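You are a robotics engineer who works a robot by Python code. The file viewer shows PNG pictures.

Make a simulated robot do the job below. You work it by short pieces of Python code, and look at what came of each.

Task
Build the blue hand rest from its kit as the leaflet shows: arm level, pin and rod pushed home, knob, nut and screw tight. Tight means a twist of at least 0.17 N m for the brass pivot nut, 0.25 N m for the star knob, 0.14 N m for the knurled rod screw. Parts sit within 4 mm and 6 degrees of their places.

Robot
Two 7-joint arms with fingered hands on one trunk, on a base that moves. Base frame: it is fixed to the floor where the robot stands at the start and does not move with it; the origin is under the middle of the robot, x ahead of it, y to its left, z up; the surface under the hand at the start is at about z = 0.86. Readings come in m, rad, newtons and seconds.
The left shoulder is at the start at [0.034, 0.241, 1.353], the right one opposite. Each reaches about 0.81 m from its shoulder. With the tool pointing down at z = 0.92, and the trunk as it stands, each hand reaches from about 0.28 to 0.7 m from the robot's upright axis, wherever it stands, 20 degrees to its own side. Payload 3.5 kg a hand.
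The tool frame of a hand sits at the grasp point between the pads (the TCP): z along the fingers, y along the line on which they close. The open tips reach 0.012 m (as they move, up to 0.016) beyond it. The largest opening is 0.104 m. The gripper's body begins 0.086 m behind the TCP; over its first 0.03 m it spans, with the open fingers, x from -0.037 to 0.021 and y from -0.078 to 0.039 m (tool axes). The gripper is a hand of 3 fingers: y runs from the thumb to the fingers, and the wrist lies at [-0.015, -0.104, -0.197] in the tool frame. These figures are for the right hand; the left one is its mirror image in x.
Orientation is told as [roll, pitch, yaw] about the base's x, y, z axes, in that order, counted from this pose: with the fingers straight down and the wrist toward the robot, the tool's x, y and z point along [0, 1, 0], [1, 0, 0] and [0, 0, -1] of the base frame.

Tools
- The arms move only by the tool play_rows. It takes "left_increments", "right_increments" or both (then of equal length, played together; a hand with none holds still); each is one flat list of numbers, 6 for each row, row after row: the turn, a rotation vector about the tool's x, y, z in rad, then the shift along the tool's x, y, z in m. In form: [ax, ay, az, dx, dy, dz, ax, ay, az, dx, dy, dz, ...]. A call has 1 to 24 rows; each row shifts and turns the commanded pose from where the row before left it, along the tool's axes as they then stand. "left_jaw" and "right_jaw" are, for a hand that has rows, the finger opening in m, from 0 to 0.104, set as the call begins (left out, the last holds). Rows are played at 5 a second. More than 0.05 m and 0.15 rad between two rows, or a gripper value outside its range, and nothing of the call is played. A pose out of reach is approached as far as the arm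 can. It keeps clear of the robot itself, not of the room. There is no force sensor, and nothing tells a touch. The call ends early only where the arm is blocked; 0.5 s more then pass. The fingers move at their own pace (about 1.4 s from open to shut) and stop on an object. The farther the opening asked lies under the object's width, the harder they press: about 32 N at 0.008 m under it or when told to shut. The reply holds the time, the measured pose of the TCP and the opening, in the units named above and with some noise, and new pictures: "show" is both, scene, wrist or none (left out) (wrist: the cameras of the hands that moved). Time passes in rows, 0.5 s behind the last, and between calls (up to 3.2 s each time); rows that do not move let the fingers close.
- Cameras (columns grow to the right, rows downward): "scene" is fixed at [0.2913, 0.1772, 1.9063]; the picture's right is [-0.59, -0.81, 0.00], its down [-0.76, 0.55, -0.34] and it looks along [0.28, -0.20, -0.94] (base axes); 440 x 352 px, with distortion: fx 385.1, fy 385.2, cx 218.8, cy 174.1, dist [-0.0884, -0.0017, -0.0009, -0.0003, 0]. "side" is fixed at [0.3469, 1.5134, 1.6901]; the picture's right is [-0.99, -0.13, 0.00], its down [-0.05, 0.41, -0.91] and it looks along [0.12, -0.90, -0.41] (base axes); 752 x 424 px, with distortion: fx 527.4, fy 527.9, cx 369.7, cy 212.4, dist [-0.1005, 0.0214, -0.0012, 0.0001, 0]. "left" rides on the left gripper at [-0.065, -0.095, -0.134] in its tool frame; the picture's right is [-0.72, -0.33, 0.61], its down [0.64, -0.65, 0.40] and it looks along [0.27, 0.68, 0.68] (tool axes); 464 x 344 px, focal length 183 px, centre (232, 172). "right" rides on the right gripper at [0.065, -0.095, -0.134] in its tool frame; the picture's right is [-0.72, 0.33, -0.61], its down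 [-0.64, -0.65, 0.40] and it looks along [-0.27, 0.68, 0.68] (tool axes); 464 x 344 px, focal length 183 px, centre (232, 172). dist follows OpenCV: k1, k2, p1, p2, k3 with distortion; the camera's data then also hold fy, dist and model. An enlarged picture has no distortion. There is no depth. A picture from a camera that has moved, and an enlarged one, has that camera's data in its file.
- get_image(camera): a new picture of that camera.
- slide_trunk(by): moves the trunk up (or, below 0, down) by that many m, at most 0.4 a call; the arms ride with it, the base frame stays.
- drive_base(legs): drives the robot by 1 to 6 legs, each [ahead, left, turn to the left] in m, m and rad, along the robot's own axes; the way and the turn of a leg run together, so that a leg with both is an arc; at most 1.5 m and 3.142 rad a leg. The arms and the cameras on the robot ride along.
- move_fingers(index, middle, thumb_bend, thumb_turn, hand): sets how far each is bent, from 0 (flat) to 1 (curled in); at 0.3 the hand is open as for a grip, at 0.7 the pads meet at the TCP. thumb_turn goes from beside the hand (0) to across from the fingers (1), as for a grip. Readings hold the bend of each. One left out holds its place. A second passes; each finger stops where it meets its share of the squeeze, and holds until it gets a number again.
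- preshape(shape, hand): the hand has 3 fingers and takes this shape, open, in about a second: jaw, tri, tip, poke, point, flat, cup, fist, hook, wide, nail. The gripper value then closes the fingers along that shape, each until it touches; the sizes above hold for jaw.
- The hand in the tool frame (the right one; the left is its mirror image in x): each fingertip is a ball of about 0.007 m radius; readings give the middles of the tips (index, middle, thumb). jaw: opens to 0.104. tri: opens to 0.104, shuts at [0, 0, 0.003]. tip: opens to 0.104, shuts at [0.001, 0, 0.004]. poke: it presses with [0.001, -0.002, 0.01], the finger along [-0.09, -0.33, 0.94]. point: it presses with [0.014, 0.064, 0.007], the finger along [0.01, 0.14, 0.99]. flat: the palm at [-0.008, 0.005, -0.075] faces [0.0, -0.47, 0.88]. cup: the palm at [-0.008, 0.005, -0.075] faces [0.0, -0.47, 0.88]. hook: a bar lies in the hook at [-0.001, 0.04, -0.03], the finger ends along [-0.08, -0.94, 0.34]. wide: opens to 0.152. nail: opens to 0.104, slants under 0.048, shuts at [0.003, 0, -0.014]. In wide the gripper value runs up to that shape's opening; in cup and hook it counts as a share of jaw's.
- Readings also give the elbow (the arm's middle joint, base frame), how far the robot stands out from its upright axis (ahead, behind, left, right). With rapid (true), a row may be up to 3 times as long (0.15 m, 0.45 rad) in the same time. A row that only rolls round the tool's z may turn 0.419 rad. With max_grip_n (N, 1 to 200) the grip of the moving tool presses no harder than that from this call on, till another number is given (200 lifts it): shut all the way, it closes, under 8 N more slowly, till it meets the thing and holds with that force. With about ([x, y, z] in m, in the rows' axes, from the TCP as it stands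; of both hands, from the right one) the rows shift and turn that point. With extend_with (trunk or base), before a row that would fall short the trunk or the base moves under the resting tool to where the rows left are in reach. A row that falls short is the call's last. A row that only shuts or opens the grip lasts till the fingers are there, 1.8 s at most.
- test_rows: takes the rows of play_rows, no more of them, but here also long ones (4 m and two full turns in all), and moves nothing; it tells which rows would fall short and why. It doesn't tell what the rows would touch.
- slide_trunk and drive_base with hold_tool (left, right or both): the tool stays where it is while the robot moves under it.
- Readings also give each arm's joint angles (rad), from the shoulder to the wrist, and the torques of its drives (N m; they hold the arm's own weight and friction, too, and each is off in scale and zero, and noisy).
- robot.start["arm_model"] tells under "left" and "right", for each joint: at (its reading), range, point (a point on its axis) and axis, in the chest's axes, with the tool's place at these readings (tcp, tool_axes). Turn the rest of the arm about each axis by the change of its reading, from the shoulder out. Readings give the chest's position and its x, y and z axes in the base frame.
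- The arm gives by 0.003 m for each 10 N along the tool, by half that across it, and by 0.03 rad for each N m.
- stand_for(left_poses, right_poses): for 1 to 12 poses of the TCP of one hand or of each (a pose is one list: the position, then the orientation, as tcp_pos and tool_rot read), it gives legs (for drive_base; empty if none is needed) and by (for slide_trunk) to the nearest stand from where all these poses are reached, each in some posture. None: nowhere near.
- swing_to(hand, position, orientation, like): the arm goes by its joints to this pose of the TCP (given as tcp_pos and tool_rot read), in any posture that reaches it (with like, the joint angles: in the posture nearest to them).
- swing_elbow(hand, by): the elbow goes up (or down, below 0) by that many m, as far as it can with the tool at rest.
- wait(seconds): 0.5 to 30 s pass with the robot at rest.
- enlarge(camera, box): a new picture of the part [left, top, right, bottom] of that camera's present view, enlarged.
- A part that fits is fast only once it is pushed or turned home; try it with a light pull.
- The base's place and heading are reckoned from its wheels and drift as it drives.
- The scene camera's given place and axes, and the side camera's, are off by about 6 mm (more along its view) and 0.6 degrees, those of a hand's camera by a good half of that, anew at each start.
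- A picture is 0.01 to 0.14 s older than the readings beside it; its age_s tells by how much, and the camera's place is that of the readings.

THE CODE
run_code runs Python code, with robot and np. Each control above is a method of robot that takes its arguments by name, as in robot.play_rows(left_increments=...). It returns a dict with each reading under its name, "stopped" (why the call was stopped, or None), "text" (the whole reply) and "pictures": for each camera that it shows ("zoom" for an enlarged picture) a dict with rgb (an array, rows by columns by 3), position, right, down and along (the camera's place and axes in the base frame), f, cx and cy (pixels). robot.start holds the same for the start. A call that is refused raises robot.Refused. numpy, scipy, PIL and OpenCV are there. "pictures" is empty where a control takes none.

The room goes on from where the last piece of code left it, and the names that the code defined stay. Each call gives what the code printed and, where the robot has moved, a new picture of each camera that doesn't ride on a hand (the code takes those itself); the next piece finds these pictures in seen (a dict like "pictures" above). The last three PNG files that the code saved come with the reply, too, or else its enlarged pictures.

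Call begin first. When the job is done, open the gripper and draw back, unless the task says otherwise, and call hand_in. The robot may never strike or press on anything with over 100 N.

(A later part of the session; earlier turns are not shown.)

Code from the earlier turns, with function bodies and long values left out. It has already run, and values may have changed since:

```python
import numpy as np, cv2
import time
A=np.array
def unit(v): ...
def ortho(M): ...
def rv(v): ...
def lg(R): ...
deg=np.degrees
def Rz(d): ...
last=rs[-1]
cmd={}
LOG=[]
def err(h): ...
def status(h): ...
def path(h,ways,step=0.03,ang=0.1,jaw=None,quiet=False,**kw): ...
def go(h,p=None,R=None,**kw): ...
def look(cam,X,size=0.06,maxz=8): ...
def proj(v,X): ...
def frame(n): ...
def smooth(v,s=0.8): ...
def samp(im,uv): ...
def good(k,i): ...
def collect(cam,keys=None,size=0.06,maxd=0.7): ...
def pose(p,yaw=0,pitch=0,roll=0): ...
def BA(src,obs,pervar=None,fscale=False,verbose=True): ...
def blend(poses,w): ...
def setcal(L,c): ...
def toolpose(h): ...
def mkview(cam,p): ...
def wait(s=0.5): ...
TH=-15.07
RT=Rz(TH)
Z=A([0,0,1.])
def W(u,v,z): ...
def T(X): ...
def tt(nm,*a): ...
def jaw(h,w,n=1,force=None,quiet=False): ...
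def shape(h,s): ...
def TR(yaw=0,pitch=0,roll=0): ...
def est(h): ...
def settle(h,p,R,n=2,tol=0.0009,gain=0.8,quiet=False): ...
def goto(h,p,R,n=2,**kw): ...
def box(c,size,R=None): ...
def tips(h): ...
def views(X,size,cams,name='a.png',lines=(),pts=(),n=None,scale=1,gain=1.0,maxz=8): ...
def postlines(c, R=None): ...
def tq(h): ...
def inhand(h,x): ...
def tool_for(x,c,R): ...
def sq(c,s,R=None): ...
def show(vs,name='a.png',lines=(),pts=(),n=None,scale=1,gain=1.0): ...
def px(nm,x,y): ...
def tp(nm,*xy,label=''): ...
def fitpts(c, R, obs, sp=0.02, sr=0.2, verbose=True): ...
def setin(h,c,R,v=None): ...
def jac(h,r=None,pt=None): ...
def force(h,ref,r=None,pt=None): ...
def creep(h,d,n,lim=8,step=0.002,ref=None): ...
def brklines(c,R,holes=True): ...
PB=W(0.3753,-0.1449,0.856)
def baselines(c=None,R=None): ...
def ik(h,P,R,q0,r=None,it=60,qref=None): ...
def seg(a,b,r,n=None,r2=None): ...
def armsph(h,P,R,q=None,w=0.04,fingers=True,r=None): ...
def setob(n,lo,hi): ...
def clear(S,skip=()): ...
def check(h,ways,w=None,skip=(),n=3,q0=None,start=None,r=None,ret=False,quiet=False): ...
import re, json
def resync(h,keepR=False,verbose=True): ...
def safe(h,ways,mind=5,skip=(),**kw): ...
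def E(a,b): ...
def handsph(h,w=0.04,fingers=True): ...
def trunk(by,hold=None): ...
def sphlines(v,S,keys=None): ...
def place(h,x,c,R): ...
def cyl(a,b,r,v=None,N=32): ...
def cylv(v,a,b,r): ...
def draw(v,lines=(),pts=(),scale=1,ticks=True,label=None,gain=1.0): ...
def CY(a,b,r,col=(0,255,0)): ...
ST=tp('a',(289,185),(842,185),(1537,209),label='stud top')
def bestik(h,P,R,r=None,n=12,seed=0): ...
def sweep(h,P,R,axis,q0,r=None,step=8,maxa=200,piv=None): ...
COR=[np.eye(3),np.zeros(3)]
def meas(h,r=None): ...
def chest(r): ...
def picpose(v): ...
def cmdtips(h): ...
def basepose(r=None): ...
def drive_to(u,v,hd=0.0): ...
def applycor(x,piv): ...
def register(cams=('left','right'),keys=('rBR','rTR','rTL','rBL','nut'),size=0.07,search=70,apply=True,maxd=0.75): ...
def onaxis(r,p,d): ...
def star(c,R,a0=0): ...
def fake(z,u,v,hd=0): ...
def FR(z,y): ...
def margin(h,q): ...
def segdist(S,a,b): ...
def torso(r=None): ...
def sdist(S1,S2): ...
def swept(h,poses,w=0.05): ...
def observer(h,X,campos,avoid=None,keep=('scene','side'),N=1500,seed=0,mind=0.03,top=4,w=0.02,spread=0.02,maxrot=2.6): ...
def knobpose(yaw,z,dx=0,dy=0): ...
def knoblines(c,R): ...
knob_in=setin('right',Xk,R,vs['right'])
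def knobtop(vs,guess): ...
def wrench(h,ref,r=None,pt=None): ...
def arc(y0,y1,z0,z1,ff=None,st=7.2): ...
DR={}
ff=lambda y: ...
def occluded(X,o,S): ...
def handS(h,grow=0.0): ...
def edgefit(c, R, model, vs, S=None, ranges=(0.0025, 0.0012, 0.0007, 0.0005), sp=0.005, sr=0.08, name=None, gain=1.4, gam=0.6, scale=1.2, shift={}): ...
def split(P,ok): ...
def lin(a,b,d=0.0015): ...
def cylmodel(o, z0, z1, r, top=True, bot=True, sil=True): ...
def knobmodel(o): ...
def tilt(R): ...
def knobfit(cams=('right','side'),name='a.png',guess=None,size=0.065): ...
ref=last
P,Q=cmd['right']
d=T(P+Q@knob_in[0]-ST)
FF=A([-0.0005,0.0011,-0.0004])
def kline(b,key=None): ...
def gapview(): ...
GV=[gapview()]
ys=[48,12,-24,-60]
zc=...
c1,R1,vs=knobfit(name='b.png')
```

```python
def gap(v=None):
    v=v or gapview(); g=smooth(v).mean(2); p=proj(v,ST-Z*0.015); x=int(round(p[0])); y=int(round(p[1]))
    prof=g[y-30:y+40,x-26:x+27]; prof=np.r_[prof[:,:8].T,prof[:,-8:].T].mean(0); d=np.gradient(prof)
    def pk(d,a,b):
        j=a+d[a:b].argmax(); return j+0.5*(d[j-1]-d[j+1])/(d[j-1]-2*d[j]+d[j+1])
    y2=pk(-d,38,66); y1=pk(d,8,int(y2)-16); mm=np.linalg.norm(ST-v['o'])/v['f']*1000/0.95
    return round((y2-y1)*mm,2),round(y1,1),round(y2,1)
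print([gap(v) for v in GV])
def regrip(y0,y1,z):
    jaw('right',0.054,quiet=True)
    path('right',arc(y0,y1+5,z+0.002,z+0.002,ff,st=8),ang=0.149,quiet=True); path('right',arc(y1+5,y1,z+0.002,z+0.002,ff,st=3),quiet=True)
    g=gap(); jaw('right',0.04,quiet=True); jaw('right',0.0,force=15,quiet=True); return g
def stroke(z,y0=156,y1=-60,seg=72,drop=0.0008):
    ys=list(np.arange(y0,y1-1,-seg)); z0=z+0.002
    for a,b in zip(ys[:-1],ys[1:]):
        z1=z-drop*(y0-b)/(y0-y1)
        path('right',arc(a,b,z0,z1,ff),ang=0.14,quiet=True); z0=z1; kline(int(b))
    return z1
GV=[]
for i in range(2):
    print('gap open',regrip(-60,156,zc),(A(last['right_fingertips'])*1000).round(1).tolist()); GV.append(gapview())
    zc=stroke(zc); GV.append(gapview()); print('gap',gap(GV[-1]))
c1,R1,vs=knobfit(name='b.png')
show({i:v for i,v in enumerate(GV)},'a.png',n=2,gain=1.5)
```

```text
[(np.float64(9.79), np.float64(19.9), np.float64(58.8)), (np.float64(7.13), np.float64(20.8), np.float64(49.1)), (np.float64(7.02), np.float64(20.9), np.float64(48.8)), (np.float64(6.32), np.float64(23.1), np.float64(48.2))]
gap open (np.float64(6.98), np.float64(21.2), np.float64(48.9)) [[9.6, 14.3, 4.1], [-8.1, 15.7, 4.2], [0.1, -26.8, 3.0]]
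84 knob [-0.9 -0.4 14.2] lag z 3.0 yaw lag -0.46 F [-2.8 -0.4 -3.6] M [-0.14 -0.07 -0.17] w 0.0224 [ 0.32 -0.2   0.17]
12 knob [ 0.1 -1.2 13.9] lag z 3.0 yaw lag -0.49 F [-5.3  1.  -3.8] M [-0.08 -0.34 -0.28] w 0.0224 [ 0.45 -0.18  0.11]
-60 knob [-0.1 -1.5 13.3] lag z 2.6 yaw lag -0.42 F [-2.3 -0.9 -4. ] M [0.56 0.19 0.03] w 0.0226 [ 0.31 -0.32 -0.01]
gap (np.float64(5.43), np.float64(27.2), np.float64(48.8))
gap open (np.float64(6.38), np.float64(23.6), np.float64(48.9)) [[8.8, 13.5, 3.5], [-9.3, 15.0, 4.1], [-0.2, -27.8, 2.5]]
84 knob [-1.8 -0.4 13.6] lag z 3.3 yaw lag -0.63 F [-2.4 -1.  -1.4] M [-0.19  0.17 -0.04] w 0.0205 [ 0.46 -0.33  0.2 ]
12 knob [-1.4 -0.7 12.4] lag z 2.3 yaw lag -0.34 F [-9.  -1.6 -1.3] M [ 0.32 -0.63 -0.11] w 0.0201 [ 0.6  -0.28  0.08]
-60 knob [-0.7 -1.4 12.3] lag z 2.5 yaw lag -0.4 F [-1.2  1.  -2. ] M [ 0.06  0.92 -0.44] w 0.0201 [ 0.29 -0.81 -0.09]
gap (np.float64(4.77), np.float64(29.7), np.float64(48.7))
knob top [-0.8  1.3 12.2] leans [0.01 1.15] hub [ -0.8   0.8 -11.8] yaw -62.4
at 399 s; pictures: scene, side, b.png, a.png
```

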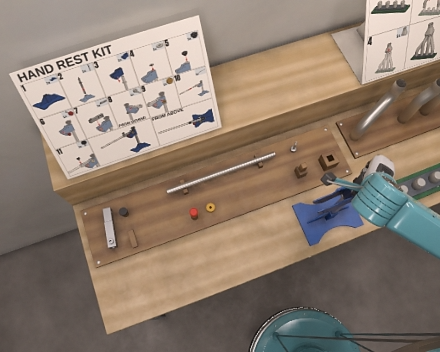

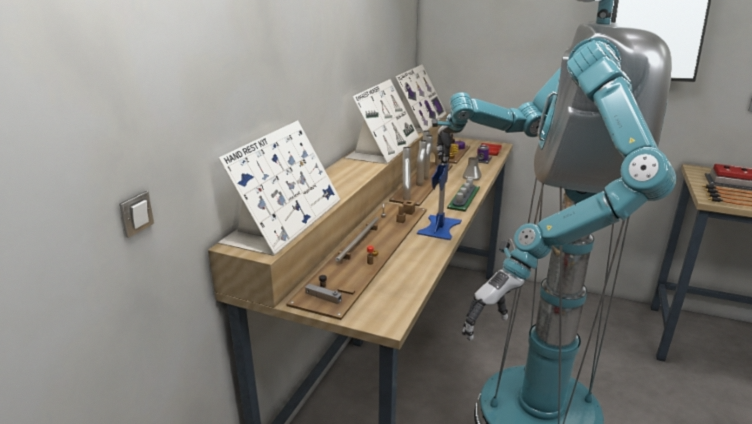

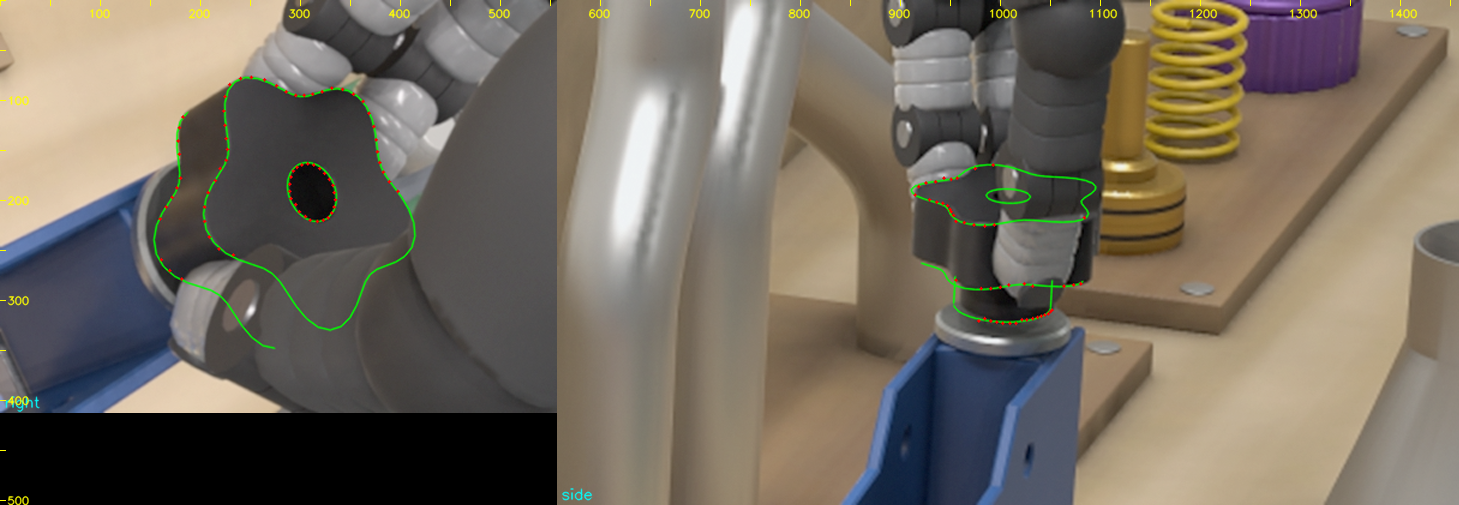

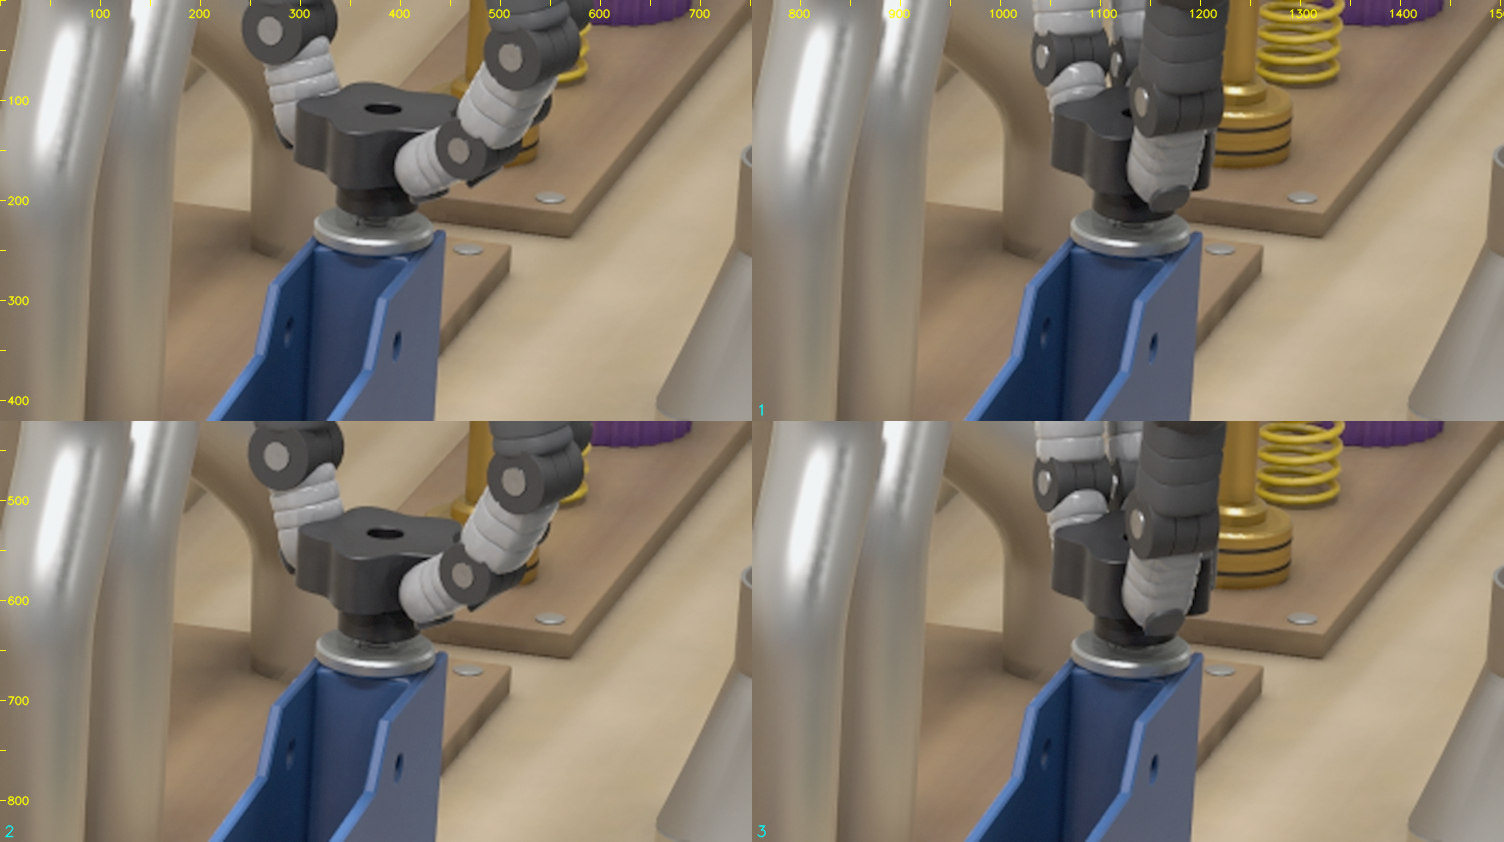

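```python
FF=A([-0.0002,0.0013,-0.0004])
def regrip(y0,y1,z):
    jaw('right',0.054,quiet=True)
    path('right',arc(y0,y1+5,z,z,ff,st=8),ang=0.149,quiet=True); path('right',arc(y1+5,y1,z,z,ff,st=3),quiet=True)
    g=gap(); jaw('right',0.04,quiet=True); jaw('right',0.0,force=15,quiet=True); jaw('right',0,n=2,quiet=True); return float(g[0])
def stroke(z,y0=156,y1=-60,seg=72,drop=0.00075):
    ys=list(np.arange(y0,y1-1,-seg)); z0=z
    for a,b in zip(ys[:-1],ys[1:]):
        z1=z-drop*(y0-b)/(y0-y1)-0.001
        path('right',arc(a,b,z0,z1,ff),ang=0.14,quiet=True); z0=z1; kline(int(b))
    return z1+0.001
zc=0.0122+0.0025
GV=[]
for i in range(3):
    print('gap open',regrip(-60,156,zc),(A(last['right_fingertips'])*1000).round(1).tolist()); GV.append(gapview())
    zc=stroke(zc); print((A(last['right_fingertips'])*1000).round(1).tolist())
GV.append(gapview())
c1,R1,vs=knobfit(name='b.png')
show({i:v for i,v in enumerate(GV)},'a.png',n=2,gain=1.5)
```

```text
gap open 5.49 [[9.6, 11.8, 2.7], [-6.8, 14.3, 4.7], [0.0, -26.5, 2.6]]
84 knob [-1.7  0.8 16.1] lag z 3.1 yaw lag -0.3 F [-0.1 -1.1 -2.7] M [0.17 0.63 0.19] w 0.0212 [ 0.64 -0.21  0.23]
12 knob [-1.4 -0.3 16.7] lag z 3.9 yaw lag -0.41 F [-6.7 -0.9  0.3] M [ 0.22 -0.34 -0.1 ] w 0.0214 [0.41 0.03 0.1 ]
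-60 knob [-0.6 -2.5 17.1] lag z 4.6 yaw lag -0.74 F [-0.2  1.1 -0.9] M [ 0.09  1.02 -0.44] w 0.0211 [ 0.2  -0.65 -0.09]
[[9.4, 13.1, 3.9], [-8.8, 13.7, 3.0], [0.8, -25.2, 2.7]]
gap open 4.72 [[9.1, 9.9, 4.5], [-8.5, 15.0, 4.2], [-0.3, -27.7, 2.7]]
84 knob [-3.2  1.1 16.4] lag z 4.1 yaw lag -0.73 F [-3.1 -1.9 -0.4] M [-0.11  0.12 -0.12] w 0.0185 [ 0.57 -0.38  0.26]
12 knob [-2.5 -0.7 16.6] lag z 4.6 yaw lag -0.57 F [-7.2 -2.4 -0.1] M [ 0.32 -0.32 -0.08] w 0.0193 [ 0.42 -0.24  0.08]
-60 knob [-2.4 -2.  16.4] lag z 4.7 yaw lag -0.7 F [-0.7  0.9 -0.5] M [ 0.36  0.99 -0.37] w 0.0193 [ 0.39 -0.54 -0.06]
[[8.5, 12.7, 6.0], [-10.1, 15.8, 4.2], [0.9, -26.5, 3.5]]
!! off clock: 445.7
left_tcp_pos: [0.2101, 0.4802, 0.9472]
left_tool_rot: [-0.004, 0.0, 0.693]
left_width: 0.1039
left_shape: jaw
left_bend: [0.3, 0.3, 0.3, 0.97]
left_fingertips: [[-0.0061, 0.0573, 0.0033], [0.0112, 0.0589, 0.0036], [0.0, -0.0596, 0.0019]]
left_joint angles: [-0.784, 0.712, 0.119, 1.669, -0.105, -0.693, 1.527]
left_joint torques: [-1.83, 5.68, 3.61, 3.58, -0.38, 0.17, 0.0]
left_elbow: [
right t 445.7 p [ 0.3156 -0.2305  1.1269] rpy [  0.   -0.1 145.5] err mm [-7.4  1.9  4. ] deg [ 0.03  0.05 -0.42] w 0.055 q [ 1.15  0.07 -1.21  0.56  1.54 -1.83 -2.33]
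Traceback (most recent call last):
  File "code85", line 16, in <module>
    print('gap open',regrip(-60,156,zc),(A(last['right_fingertips'])*1000).round(1).tolist()); GV.append(gapview())
                     ~~~~~~^^^^^^^^^^^^
  File "code85", line 5, in regrip
    path('right',arc(y0,y1+5,z,z,ff,st=8),ang=0.149,quiet=True); path('right',arc(y1+5,y1,z,z,ff,st=3),quiet=True)
    ~~~~^^^^^^^^^^^^^^^^^^^^^^^^^^^^^^^^^^^^^^^^^^^^^^^^^^^^^^^
  File "code7", line 59, in path
    print('!! off',r['text'][:400]); status(h); raise RuntimeError('move ended off its aim')
                                                ^^^^^^^^^^^^^^^^^^^^^^^^^^^^^^^^^^^^^^^^^^^^
RuntimeError: move ended off its aim
at 446 s; pictures: scene, side, 892_zoom.png, 900_zoom.png, 904_zoom.png
```

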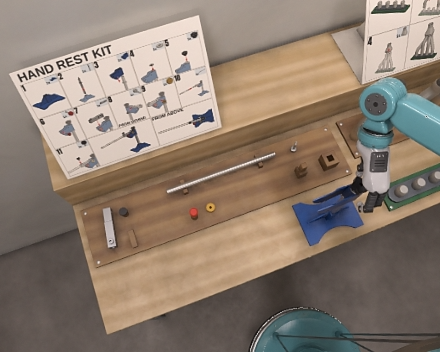

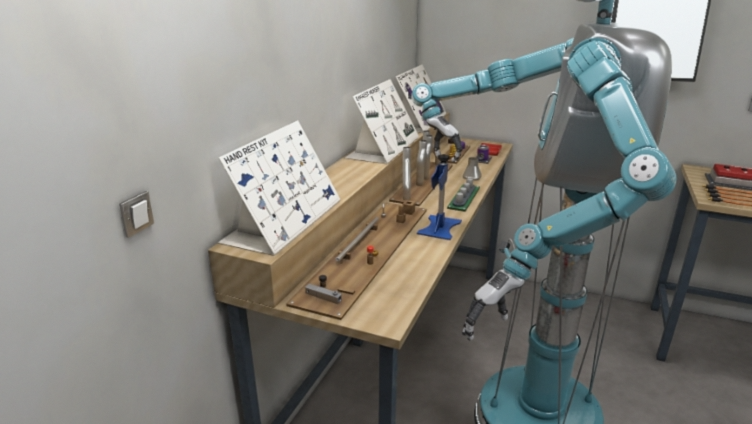

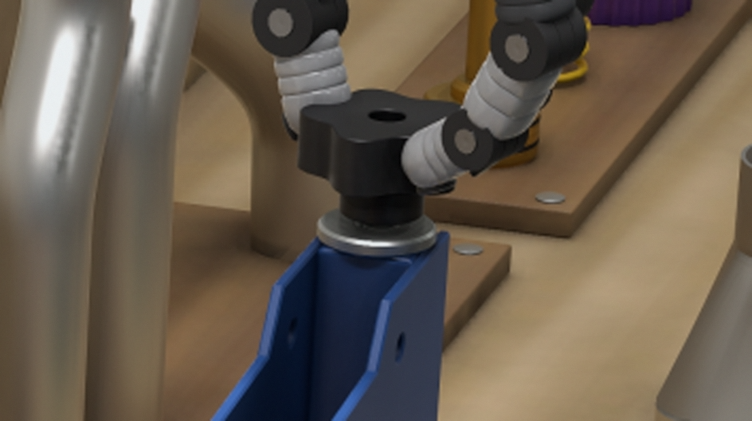

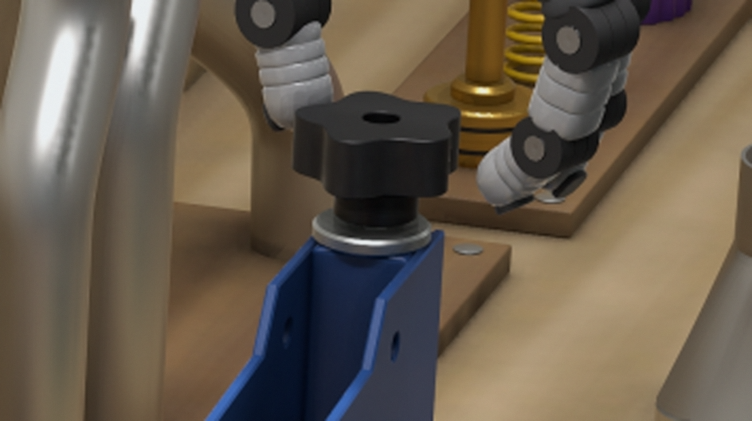

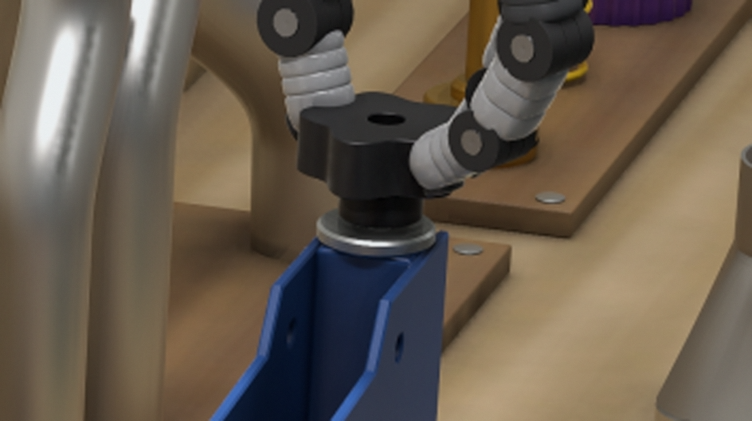

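```python
print(last['text'][last['text'].find('right_tcp'):])
P0=cmdtips('right'); print('drift mm',T((P0-A(last['right_fingertips'])@cmd['right'][1].T).mean(0)-cmd['right'][0])*1000)
t=robot.test_rows(right_increments=[0,0,0.12,0.045,0,0]*8)['text']; print(t)
tips1=A(json.loads(re.search(r'base frame\): (\[\[.*\]\])',t).group(1)))@COR[0].T+COR[1]
Pc=(P0-A(last['right_fingertips'])@cmd['right'][1].T).mean(0)
for mode in ['before','after','mid']:
    p,R=Pc.copy(),cmd['right'][1].copy()
    for i in range(8):
        Rn=R@rv([0,0,0.12]); p=p+{'before':R,'after':Rn,'mid':R@rv([0,0,0.06])}[mode]@A([0.045,0,0]); R=Rn
    print(mode,((tips1-(p+A(last['right_fingertips'])@R.T)).mean(0)*1000).round(1))
for r,c in LOG[-42:]:
    e=meas('right',r)[0]-c['right'][0]; print(r['clock'],(T(e)*1000).round(1),round(deg(r['right_tool_rot'][2])-TH),r['right_width'],r['chest position'],[k for k in r if 'reach' in k or 'short' in k or 'block' in k])
```

```text
right_tcp_pos: [0.3167, -0.2303, 1.1269]
right_tool_rot: [0.0, -0.001, 2.542]
right_width: 0.055
right_shape: tri
right_bend: [0.49, 0.49, 0.49, 1.0]
right_fingertips: [[0.0089, 0.0336, 0.0043], [-0.0098, 0.0339, 0.0039], [-0.0003, -0.0346, 0.0028]]
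right_joint angles: [1.148, 0.073, -1.213, 0.56, 1.539, -1.829, -2.33]
right_joint torques: [15.33, -0.11, 2.67, 2.2, 0.32, -0.37, 0.07]
right_elbow: [0.1428, -0.3071, 1.3915]
right joints allow a turn about the tool's z of: [4.014, -0.873]
trunk travel left (down, up): [-0.602, 0.152]
robot x, y, heading: [-0.0885, -0.0015, -0.258]
stands out: [0.613, 0.24, 0.616, 0.309]
chest position: [-0.0845, -0.0011, 1.5088]
chest axes: [[0.9664, -0.2571, -0.0053], [0.2571, 0.9664, -0.0003], [0.0052, -0.0011, 1.0]]
drift mm [-5.9911 -1.5289  3.0781]
every row is in reach
right fingertips at the last pose, as now bent (base frame): [[0.013, -0.379, 1.121], [0.031, -0.379, 1.121], [0.023, -0.448, 1.122]]
before [-1.8  2.8 -1. ]
after [ 17.9 -33.8  -1. ]
mid [  8.6 -15.2  -1. ]
361.8 [-0.9  0.2  0.9] -60 0.0238 [-0.0852, -0.0016, 1.5068] []
363.3 [-0.2  0.8 -0. ] -60 0.0526 [-0.086, -0.0026, 1.5088] []
368.5 [-1.1 -0.9  1. ] 130 0.0529 [-0.0857, -0.0023, 1.5092] []
369.7 [-0.3 -2.6 -0. ] 161 0.0529 [-0.0862, -0.0028, 1.5092] []
370.4 [-1.2 -1.7  2.1] 156 0.0529 [-0.0861, -0.003, 1.5092] []
371.5 [-0.6 -1.9  2.1] 156 0.0391 [-0.0857, -0.0029, 1.5092] []
373.1 [-1.1 -1.5  2.2] 156 0.0263 [-0.086, -0.0026, 1.5092] []
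375.6 [-0.4 -0.9  2.4] 84 0.0224 [-0.0859, -0.0026, 1.5091] []
378.0 [-0.3 -2.   1.9] 12 0.0224 [-0.0856, -0.0027, 1.5093] []
380.5 [ 0.5 -2.1  1.7] -60 0.0226 [-0.0856, -0.0027, 1.5093] []
382.0 [-1.7 -1.4  0.4] -60 0.0542 [-0.086, -0.0026, 1.5093] []
387.2 [-2.1 -1.3  1.5] 129 0.0545 [-0.0857, -0.0023, 1.5089] []
388.4 [-1.7 -0.7  0.6] 161 0.0545 [-0.0861, -0.0026, 1.5089] []
389.2 [-1.5 -1.3  0.9] 156 0.0545 [-0.086, -0.0026, 1.5089] []
390.5 [-2.1 -2.4  1.5] 156 0.0405 [-0.086, -0.0026, 1.5089] []
391.8 [-2.1 -2.3  1.4] 156 0.0229 [-0.0859, -0.0026, 1.5089] []
394.4 [-1.  -1.2  2.7] 83 0.0205 [-0.0855, -0.0025, 1.5088] []
396.8 [-1.  -2.2  2.1] 12 0.0201 [-0.0854, -0.0014, 1.5077] []
399.2 [ 0.4 -2.5  3.3] -60 0.0201 [-0.0861, -0.0014, 1.507] []
400.7 [-3.2 -1.2  0.9] -60 0.0548 [-0.0861, -0.0025, 1.5084] []
406.1 [-3.1 -1.7  2. ] 130 0.0543 [-0.086, -0.0026, 1.5083] []
407.2 [-3.7 -0.1  3.4] 161 0.0543 [-0.0859, -0.0021, 1.5083] []
408.1 [-4.1 -1.2  2.1] 156 0.0543 [-0.0862, -0.0026, 1.5083] []
409.3 [-4.1 -0.9  2.5] 156 0.0403 [-0.0865, -0.0023, 1.5083] []
410.8 [-4.1 -0.8  2.3] 156 0.0246 [-0.0861, -0.0025, 1.5083] []
411.6 [-3.8 -0.8  2.5] 156 0.0211 [-0.086, -0.0025, 1.5083] []
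414.1 [-1.5 -0.9  3.1] 84 0.0212 [-0.0849, -0.0014, 1.5067] []
416.5 [-0.5 -1.9  3.8] 12 0.0214 [-0.0851, -0.0008, 1.5081] []
418.8 [-0.8 -3.4  4.3] -61 0.0211 [-0.084, -0.0032, 1.5081] []
420.2 [-5.2 -3.   2.9] -60 0.0549 [-0.0837, -0.0024, 1.5054] []
425.4 [-4.4 -0.7  2.2] 129 0.0546 [-0.0864, -0.0007, 1.5083] []
426.7 [-5.  -2.   3.9] 161 0.0546 [-0.0868, -0.0009, 1.5084] []
427.5 [-4.9 -1.8  3.6] 156 0.0546 [-0.0862, -0.0022, 1.5086] []
428.9 [-4.9 -2.2  3.5] 156 0.0395 [-0.0865, -0.0018, 1.5083] []
430.2 [-4.8 -2.5  3.8] 156 0.0227 [-0.086, -0.0019, 1.5083] []
430.8 [-5.4 -2.   4.1] 156 0.02 [-0.0861, -0.0022, 1.5083] []
433.2 [-3.1 -0.1  4.2] 83 0.0185 [-0.0841, -0.0014, 1.5087] []
435.6 [-2.8 -2.4  4. ] 12 0.0193 [-0.0838, -0.0016, 1.5084] []
437.9 [-2.7 -3.5  4.5] -61 0.0193 [-0.0839, -0.0016, 1.5086] []
439.2 [-5.4 -2.6  3.9] -60 0.0555 [-0.0844, -0.0016, 1.5085] []
444.4 [-5.9 -2.8  2.7] 129 0.055 [-0.0844, -0.0012, 1.5088] []
445.7 [-7.6 -0.1  4. ] 161 0.055 [-0.0845, -0.0011, 1.5088] []
at 446 s; pictures: scene, side
```

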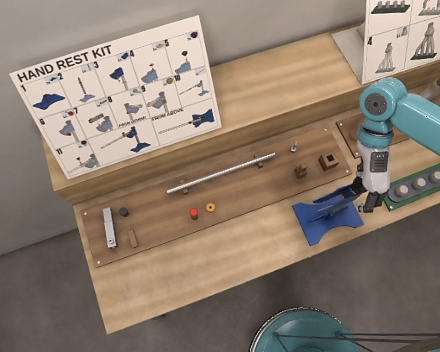

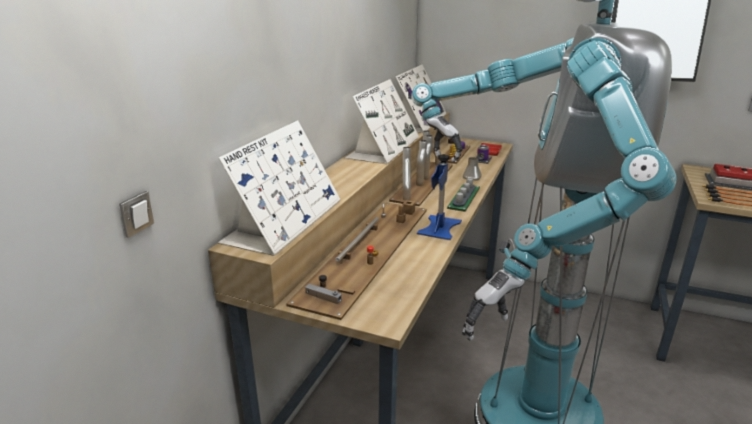

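```python
def probetips(h,row):
    t=robot.test_rows(**{h+'_increments':[float(x) for x in row]})['text']
    return A(json.loads(re.search(r'as now bent \(base frame\): (\[\[.*?\]\])',t).group(1)))@COR[0].T+COR[1]
t0=time.time(); a0=probetips('right',[0]*6); print(time.time()-t0)
t0=time.time(); print(robot.test_rows(right_increments=[0,0,0,0.8,0,0])['text']); print(time.time()-t0)
def readcmd(h,verbose=False,L=0.6):
    a0=probetips(h,[0]*6); ex=(probetips(h,[0,0,0,L,0,0])-a0).mean(0); ez=(probetips(h,[0,0,0,0,0,L])-a0).mean(0)
    ex,ez=unit(ex),unit(ez); R=ortho(np.stack([ex,np.cross(ez,ex),ez],1)); P=(a0-A(last[h+'_fingertips'])@R.T).mean(0)
    if verbose: print(h,'cmd off record by mm',(T(P-cmd[h][0])*1000).round(1),'deg',deg(T(lg(R@cmd[h][1].T))).round(2))
    cmd[h]=(P,R)
t0=time.time(); readcmd('right',True); readcmd('left',True); print(time.time()-t0); status('right')
vs=views(PB+Z*0.02,0.17,['scene','side'],'a.png',lines=postlines(PB)+baselines(),scale=1.3)
```

```text
0.1627333164215088
right hand would fall short: row 1 (row 1: joint 7 at its end (1 is at the shoulder); short by 0.329 m and 0.0 rad; no clear posture reaches the last pose from here; it does with the base 0.0 m ahead and -0.2 to the left and the trunk moved by -0.15; with extend_with the robot looks for a place from which the rows are in reach)
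right fingertips at the last pose, as now bent (base frame): [[-0.168, -0.88, 1.12], [-0.158, -0.865, 1.12], [-0.106, -0.911, 1.121]]
0.6185026168823242
right cmd off record by mm [-6.  -1.6  3.1] deg [ 0.06 -0.17 -0.57]
left cmd off record by mm [ 1.1  0.2 -1.1] deg [-0.12 -0.12 -0.14]
2.8197219371795654
right t 445.7 p [ 0.3156 -0.2305  1.1269] rpy [  0.   -0.1 145.5] err mm [-1.1  1.9  0.9] deg [0.02 0.23 0.15] w 0.055 q [ 1.15  0.07 -1.21  0.56  1.54 -1.83 -2.33]
at 446 s; pictures: scene, side, a.png
```

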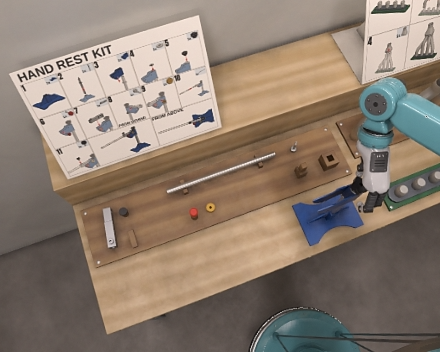

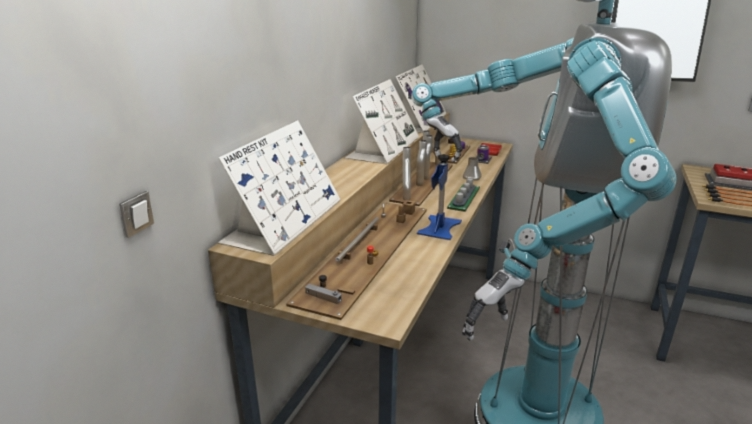

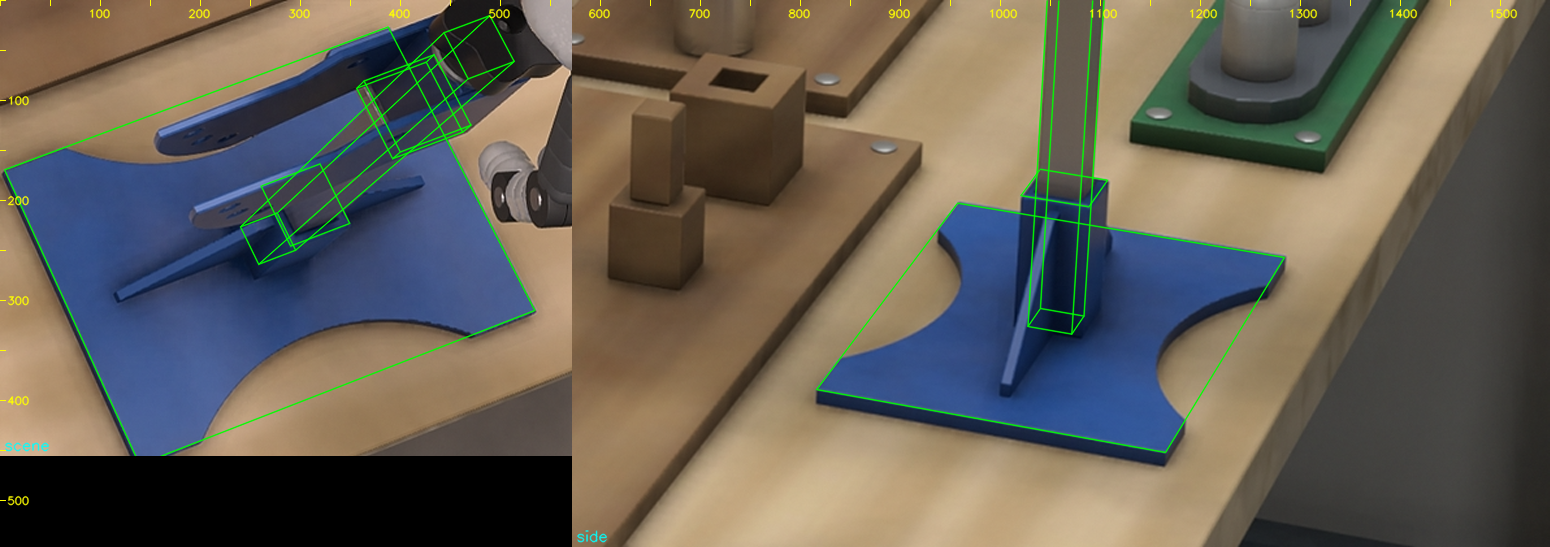

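```python
_jaw=jaw
def jaw(h,w,n=1,force=None,quiet=False):
    r=_jaw(h,w,n,force,quiet)
    P=(probetips(h,[0]*6)-A(last[h+'_fingertips'])@cmd[h][1].T).mean(0)
    if np.linalg.norm(P-cmd[h][0])>0.0006 or np.linalg.norm(err(h)[1])>0.6: readcmd(h,not quiet)
    return r
FF=A([-0.0006,0.0012,-0.0006])
zc=0.0108+0.0005
path('right',arc(161,156,zc,zc,ff,st=1),quiet=True); print('gap',gap())
jaw('right',0.04); jaw('right',0.0,force=15); jaw('right',0,n=2)
def knobrel():
    c,R=inhand('right',knob_in); v=look('right',c-Z*0.006,0.06,14)
    c1,R1=edgefit(c,R,knobmodel,{'right':v},handS('right'),ranges=(0.005,0.003,0.0012,0.0007),sr=A([.03,.03,.15]),sp=A([.003,.003,.002]))
    P,Q=v['tool']; return deg(lg(R1@R.T))[2],Q.T@(c1-P)*1000,deg(np.arctan2(*T(R1[:,0])[1::-1]))
BASE={}
def seg_stroke(z,ys,store=None,drop=0.00125/360):
    out=[]
    for a,b in zip(ys[:-1],ys[1:]):
        z1=z-drop*(a-b); path('right',arc(a,b,z,z1,ff,st=6),ang=0.14,quiet=True); z=z1
        P,Q=est('right'); kr=knobrel(); s=''
        if store is not None: store[b]=last
        elif b in BASE: F,M=wrench('right',BASE[b],pt=P); s='F %s M %s d7 %.2f'%(F.round(1),M.round(2),tq('right')[6]-BASE[b]['right_joint torques'][6])
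        print(b,'at',(T(P+Q@knob_in[0]-ST)*1000).round(1),'yaw lag %.2f'%deg(lg(Q@cmd['right'][1].T))[2],'knob lag %.1f'%kr[0],kr[1].round(1),tq('right'),s)
        out.append(kr[0])
        if kr[0]-min(out)>3: print('knob lags'); return z,b
    return z,b
zc,yk=seg_stroke(zc,list(range(156,-61,-18)),BASE); print(gap())
```

```text
gap (np.float64(7.71), np.float64(17.6), np.float64(48.2))
right tri w 0.0402 tips [[9.1, 25.6, 2.0], [-8.8, 25.4, 2.6], [-0.5, -26.3, 2.9]] [0.56, 0.56, 0.54, 1.0]
right tri w 0.0296 tips [[9.1, 14.9, 4.0], [-9.5, 19.2, 4.3], [0.6, -29.4, 3.2]] [0.63, 0.61, 0.55, 1.0]
right tri w 0.0247 tips [[9.1, 14.9, 4.0], [-8.8, 15.8, 3.6], [0.0, -25.8, 3.2]] [0.64, 0.63, 0.56, 1.0]
138 at [ 0.4  0.4 11.1] yaw lag 0.14 knob lag -8.1 [ 1.9 -5.8 -5.5] [14.91 -0.9   3.76  2.55  0.88  0.03 -0.02] 
120 at [ 0.1  0.1 11.1] yaw lag 0.19 knob lag -8.2 [ 2.  -5.6 -5.2] [14.09  0.76  4.32  2.83  0.63  0.02  0.09] 
102 at [ 0.1  0.7 11.6] yaw lag 0.01 knob lag -8.5 [ 1.9 -4.9 -4.4] [14.86  1.25  5.78  3.63  1.06  0.17  0.15] 
84 at [ 0.3 -0.7 11.7] yaw lag 0.17 knob lag -8.3 [ 1.6 -5.  -4.3] [12.95  1.13  4.9   2.84  0.6   0.3   0.08] 
66 at [ 0.2  0.1 10.5] yaw lag 0.06 knob lag -7.1 [ 1.9 -5.5 -5. ] [11.45  2.12  5.12  3.45  0.38  0.58  0.13] 
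48 at [-0.   0.5 10.5] yaw lag 0.08 knob lag -5.9 [ 1.7 -4.8 -4.5] [10.38  1.27  4.8   3.93  0.36  0.41  0.17] 
30 at [ 0.3 -0.3 10.8] yaw lag -0.09 knob lag -5.1 [ 1.6 -4.7 -4.5] [9.38 1.4  4.12 4.41 0.37 0.6  0.19] 
knob lags
(np.float64(9.46), np.float64(12.4), np.float64(49.9))
at 459 s; pictures: scene, side, 945_zoom.png, 947_zoom.png, 948_zoom.png
```

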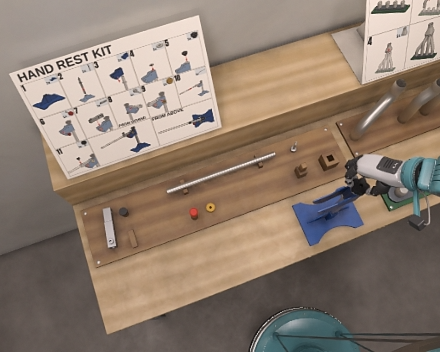

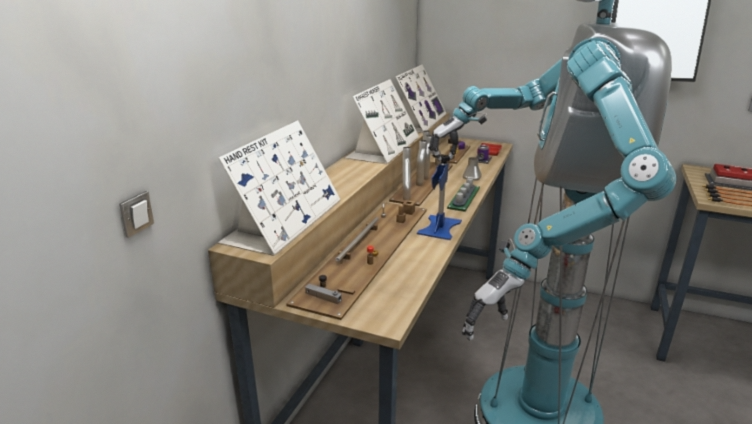

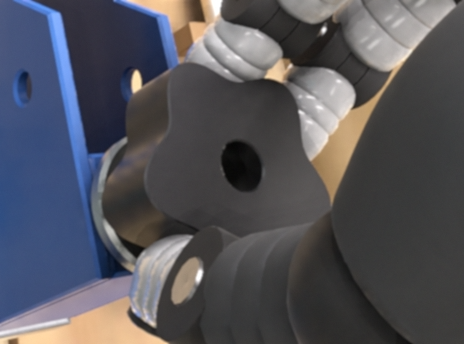

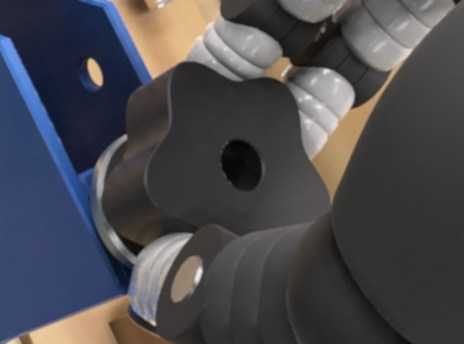

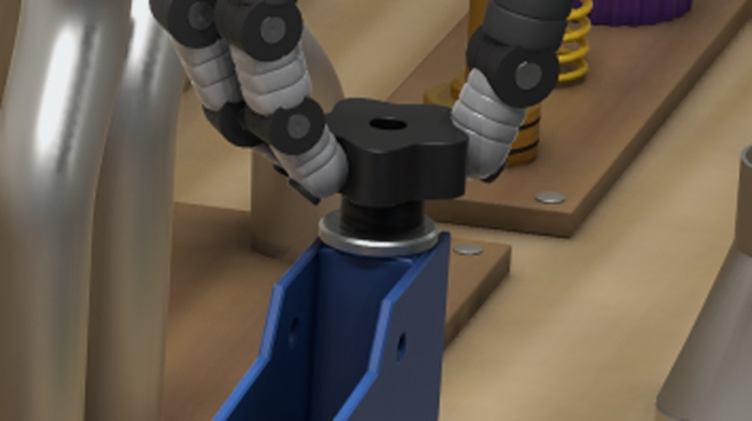

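```python
c1,R1,vs=knobfit(('scene','right','side'),name='b.png')
KIN0=knob_in
knob_in=setin('right',c1,R1,vs['right']); print(knob_in[0])
zc=T(inhand('right',knob_in)[0]-ST)[2]
go('right',*arc(31,30,zc,zc,ff)[0]); c1,R1,vs=knobfit(('scene','right','side'),name='b.png')
v=look('side',ST-Z*0.012,0.02,20); show({'side':v},'a.png',gain=2,scale=1.5,lines=[])
```

```text
knob top [-1.8 -0.1 10. ] leans [-0.18  1.09] hub [ -1.7  -0.5 -14. ] yaw 24.3
[ 0.0016 -0.0041 -0.0041]
right t 459.1 p [ 0.3281 -0.2352  1.1206] rpy [-0.1 -0.3 14.8] err mm [-0.9 -0.4  0.3] deg [-0.02 -0.36 -0.11] w 0.0234 q [ 0.66  0.61 -0.99  1.79  0.59 -1.07  0.46]
knob top [-1.7  0.  10.1] leans [-0.22  0.93] hub [ -1.6  -0.4 -13.9] yaw 24.2
at 459 s; pictures: scene, side, b.png, a.png
```

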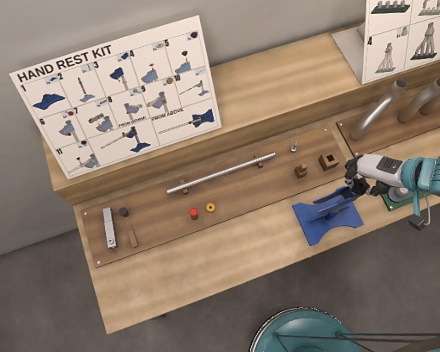

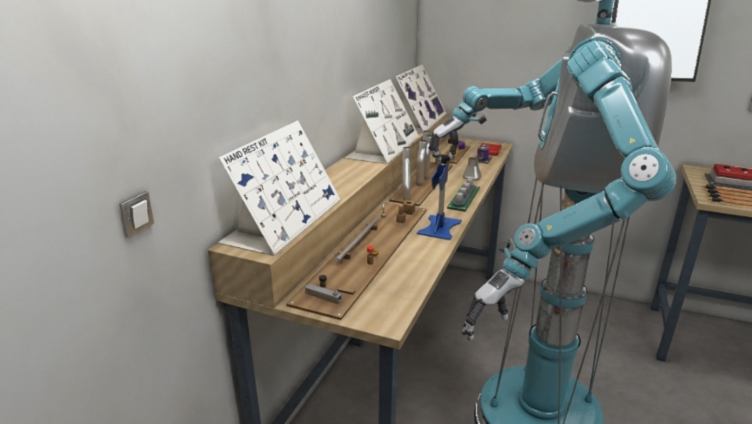

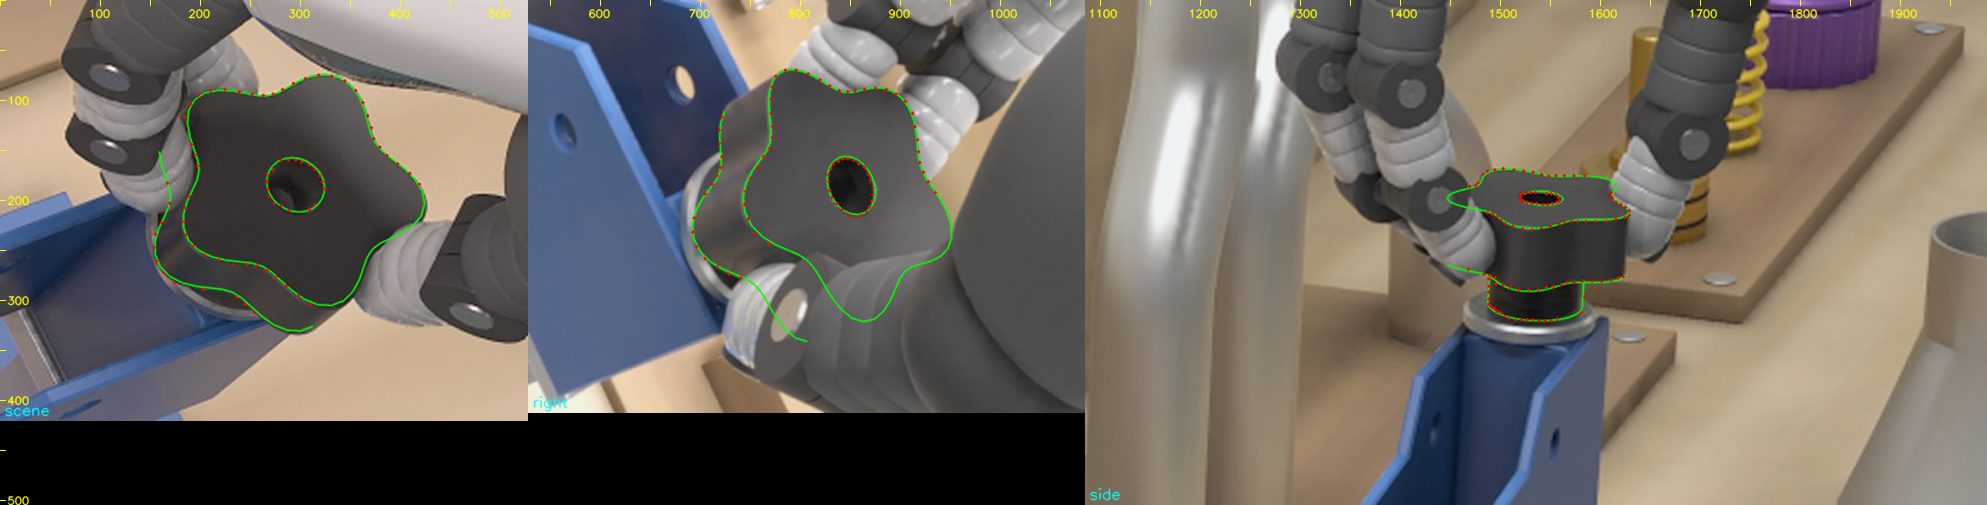

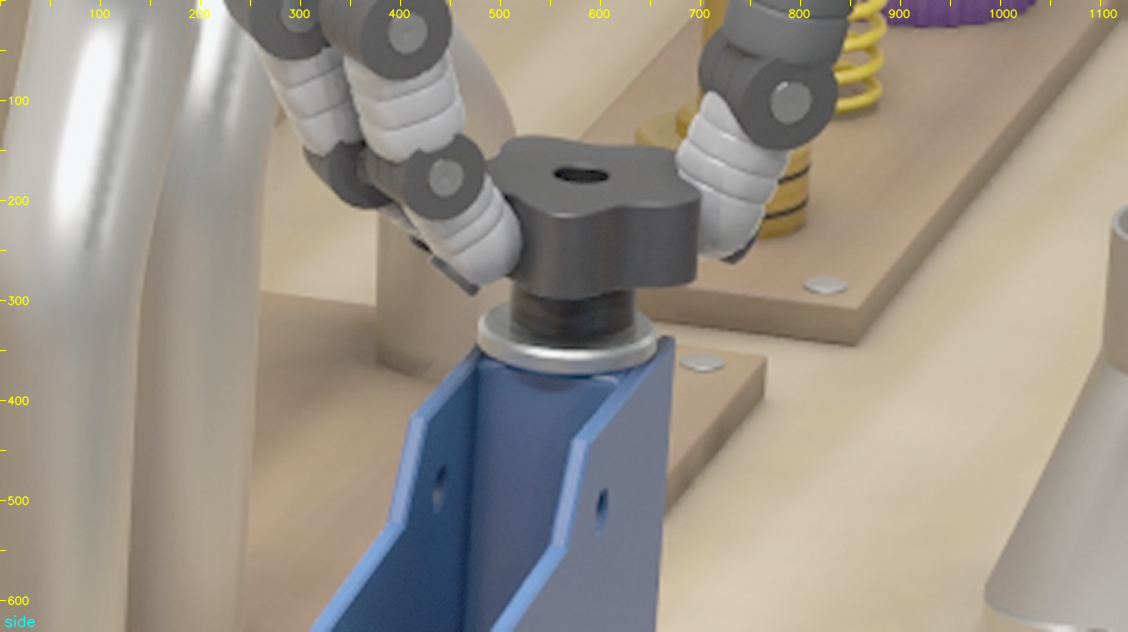

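```python
FF=A([0.0,0.0008,-0.0006])
zc,yk=seg_stroke(zc,list(range(30,-61,-18)),BASE)
def regrip2(yk,ystart,z,force=15):
    global knob_in
    ky=knobrel()[2]; jaw('right',0.054,quiet=True)
    knob_in=(A([0.0004,-0.002,-0.0044]),KIN0[1])
    c1,R1,vs=knobfit(('right','side'),guess=(ST+Z*z,RT@Rz(ky)),name=None); ky=deg(np.arctan2(*T(R1[:,0])[1::-1]))
    y=ky+72*round((ystart-ky)/72)
    path('right',arc(yk,y+5,z,z,ff,st=8),ang=0.149,quiet=True); path('right',arc(y+5,y,z,z,ff,st=3),quiet=True)
    for w in (0.04,0.034,0.028): jaw('right',w,force=force,quiet=True)
    jaw('right',0.0,quiet=True); jaw('right',0,n=2)
    c1,R1,vs=knobfit(('right','side'),name='b.png'); x=setin('right',c1,R1,vs['right']); print('in hand',x[0]); knob_in=((x[0]+knob_in[0])/2,knob_in[1])
    return y,T(inhand('right',knob_in)[0]-ST)[2]
if yk==-60:
    y,zc=regrip2(-60,150,zc+0.0005)
    zc,yk=seg_stroke(zc,[y]+list(range(138,-61,-18)))
c1,R1,vs=knobfit(('scene','right','side'),name='a.png')
```

```text
12 at [-0.   0.4 10.5] yaw lag 0.08 knob lag -1.4 [ 2.1 -5.1 -4.5] [10.23  0.36  4.4   4.32 -0.26  0.6   0.17] 
-6 at [-1.7  0.4  9.7] yaw lag -0.09 knob lag -0.4 [ 1.7 -4.9 -4.4] [ 9.61 -0.75  3.43  4.42 -0.15  0.44  0.15] 
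-24 at [-1.3  0.1 11.4] yaw lag -0.05 knob lag -0.9 [ 1.7 -4.7 -4. ] [10.46 -1.48  3.47  4.67 -0.44  0.12  0.11] 
-42 at [-0.7  0.2  9.7] yaw lag 0.22 knob lag -0.5 [ 1.5 -4.8 -4.2] [10.22 -2.93  2.53  4.39 -0.26  0.17  0.12] 
-60 at [ 0.3  0.6 10.5] yaw lag 0.17 knob lag -0.8 [ 1.9 -5.2 -4.6] [11.03 -3.09  2.39  4.14 -0.51  0.07  0.12] 
knob top [ 1.1 -0.2  9.6] leans [0.72 1.68] hub [  0.8  -0.9 -14.4] yaw -66.6
right tri w 0.0235 tips [[10.0, 18.3, 3.9], [-9.3, 15.2, 4.3], [0.3, -23.7, 3.1]] [0.61, 0.64, 0.58, 1.0]
knob top [-0.4 -1.3  9.4] leans [0.52 0.8 ] hub [ -0.6  -1.6 -14.6] yaw 150.8
in hand [ 0.0022 -0.0033 -0.0049]
138 at [-1.   0.6  9. ] yaw lag 0.18 knob lag 1.3 [ 2.9 -5.4 -7. ] [14.27 -1.02  3.76  2.41  0.86  0.1  -0.01] F [ 0.3  0.3 -1.2] M [ 0.03  0.1  -0.01] d7 0.01
120 at [-1.2  0.2  9.8] yaw lag -0.16 knob lag 0.6 [ 2.6 -5.1 -6.5] [12.36 -1.26  3.77  3.2   1.01  0.19  0.09] F [-0.1  3.6 -3.2] M [-0.04  0.24  0.11] d7 0.00
102 at [-1.2  0.2  9.3] yaw lag -0.19 knob lag 2.0 [ 2.6 -5.4 -7. ] [12.63 -1.16  3.77  3.5   0.92  0.51  0.14] F [ 2.2  5.6 -6.9] M [-0.42  0.37  0.2 ] d7 -0.01
84 at [-2.   0.2  9. ] yaw lag 0.09 knob lag 2.6 [ 1.9 -4.5 -5.7] [11.99  1.15  5.03  3.19  0.81  0.41  0.08] F [-2.7 -0.7 -0.1] M [ 0.43 -0.51 -0.25] d7 0.00
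66 at [-1.   1.  10.1] yaw lag 0.04 knob lag 3.0 [ 2.3 -5.9 -7.2] [10.9   0.54  4.51  3.99  0.81  0.78  0.22] F [ 0.2  2.9 -1.4] M [0.06 0.13 0.07] d7 0.09
48 at [-0.3  0.7  8.9] yaw lag 0.08 knob lag 3.4 [ 2.1 -5.5 -6.8] [9.96 1.72 4.43 3.36 0.22 0.63 0.17] F [ 0.7 -0.5 -2.6] M [ 0.41 -0.26 -0.01] d7 0.00
30 at [0.3 1.  9. ] yaw lag 0.28 knob lag 3.8 [ 1.4 -4.4 -5.2] [9.67 0.25 4.43 3.72 0.03 0.79 0.21] F [ 4.9  3.5 -2.2] M [-0.52  0.37 -0.14] d7 0.02
knob lags
knob top [-0.8  0.3  9.4] leans [0.23 1.  ] hub [ -0.9  -0.2 -14.6] yaw 33.5
at 483 s; pictures: scene, side, b.png, a.png
```

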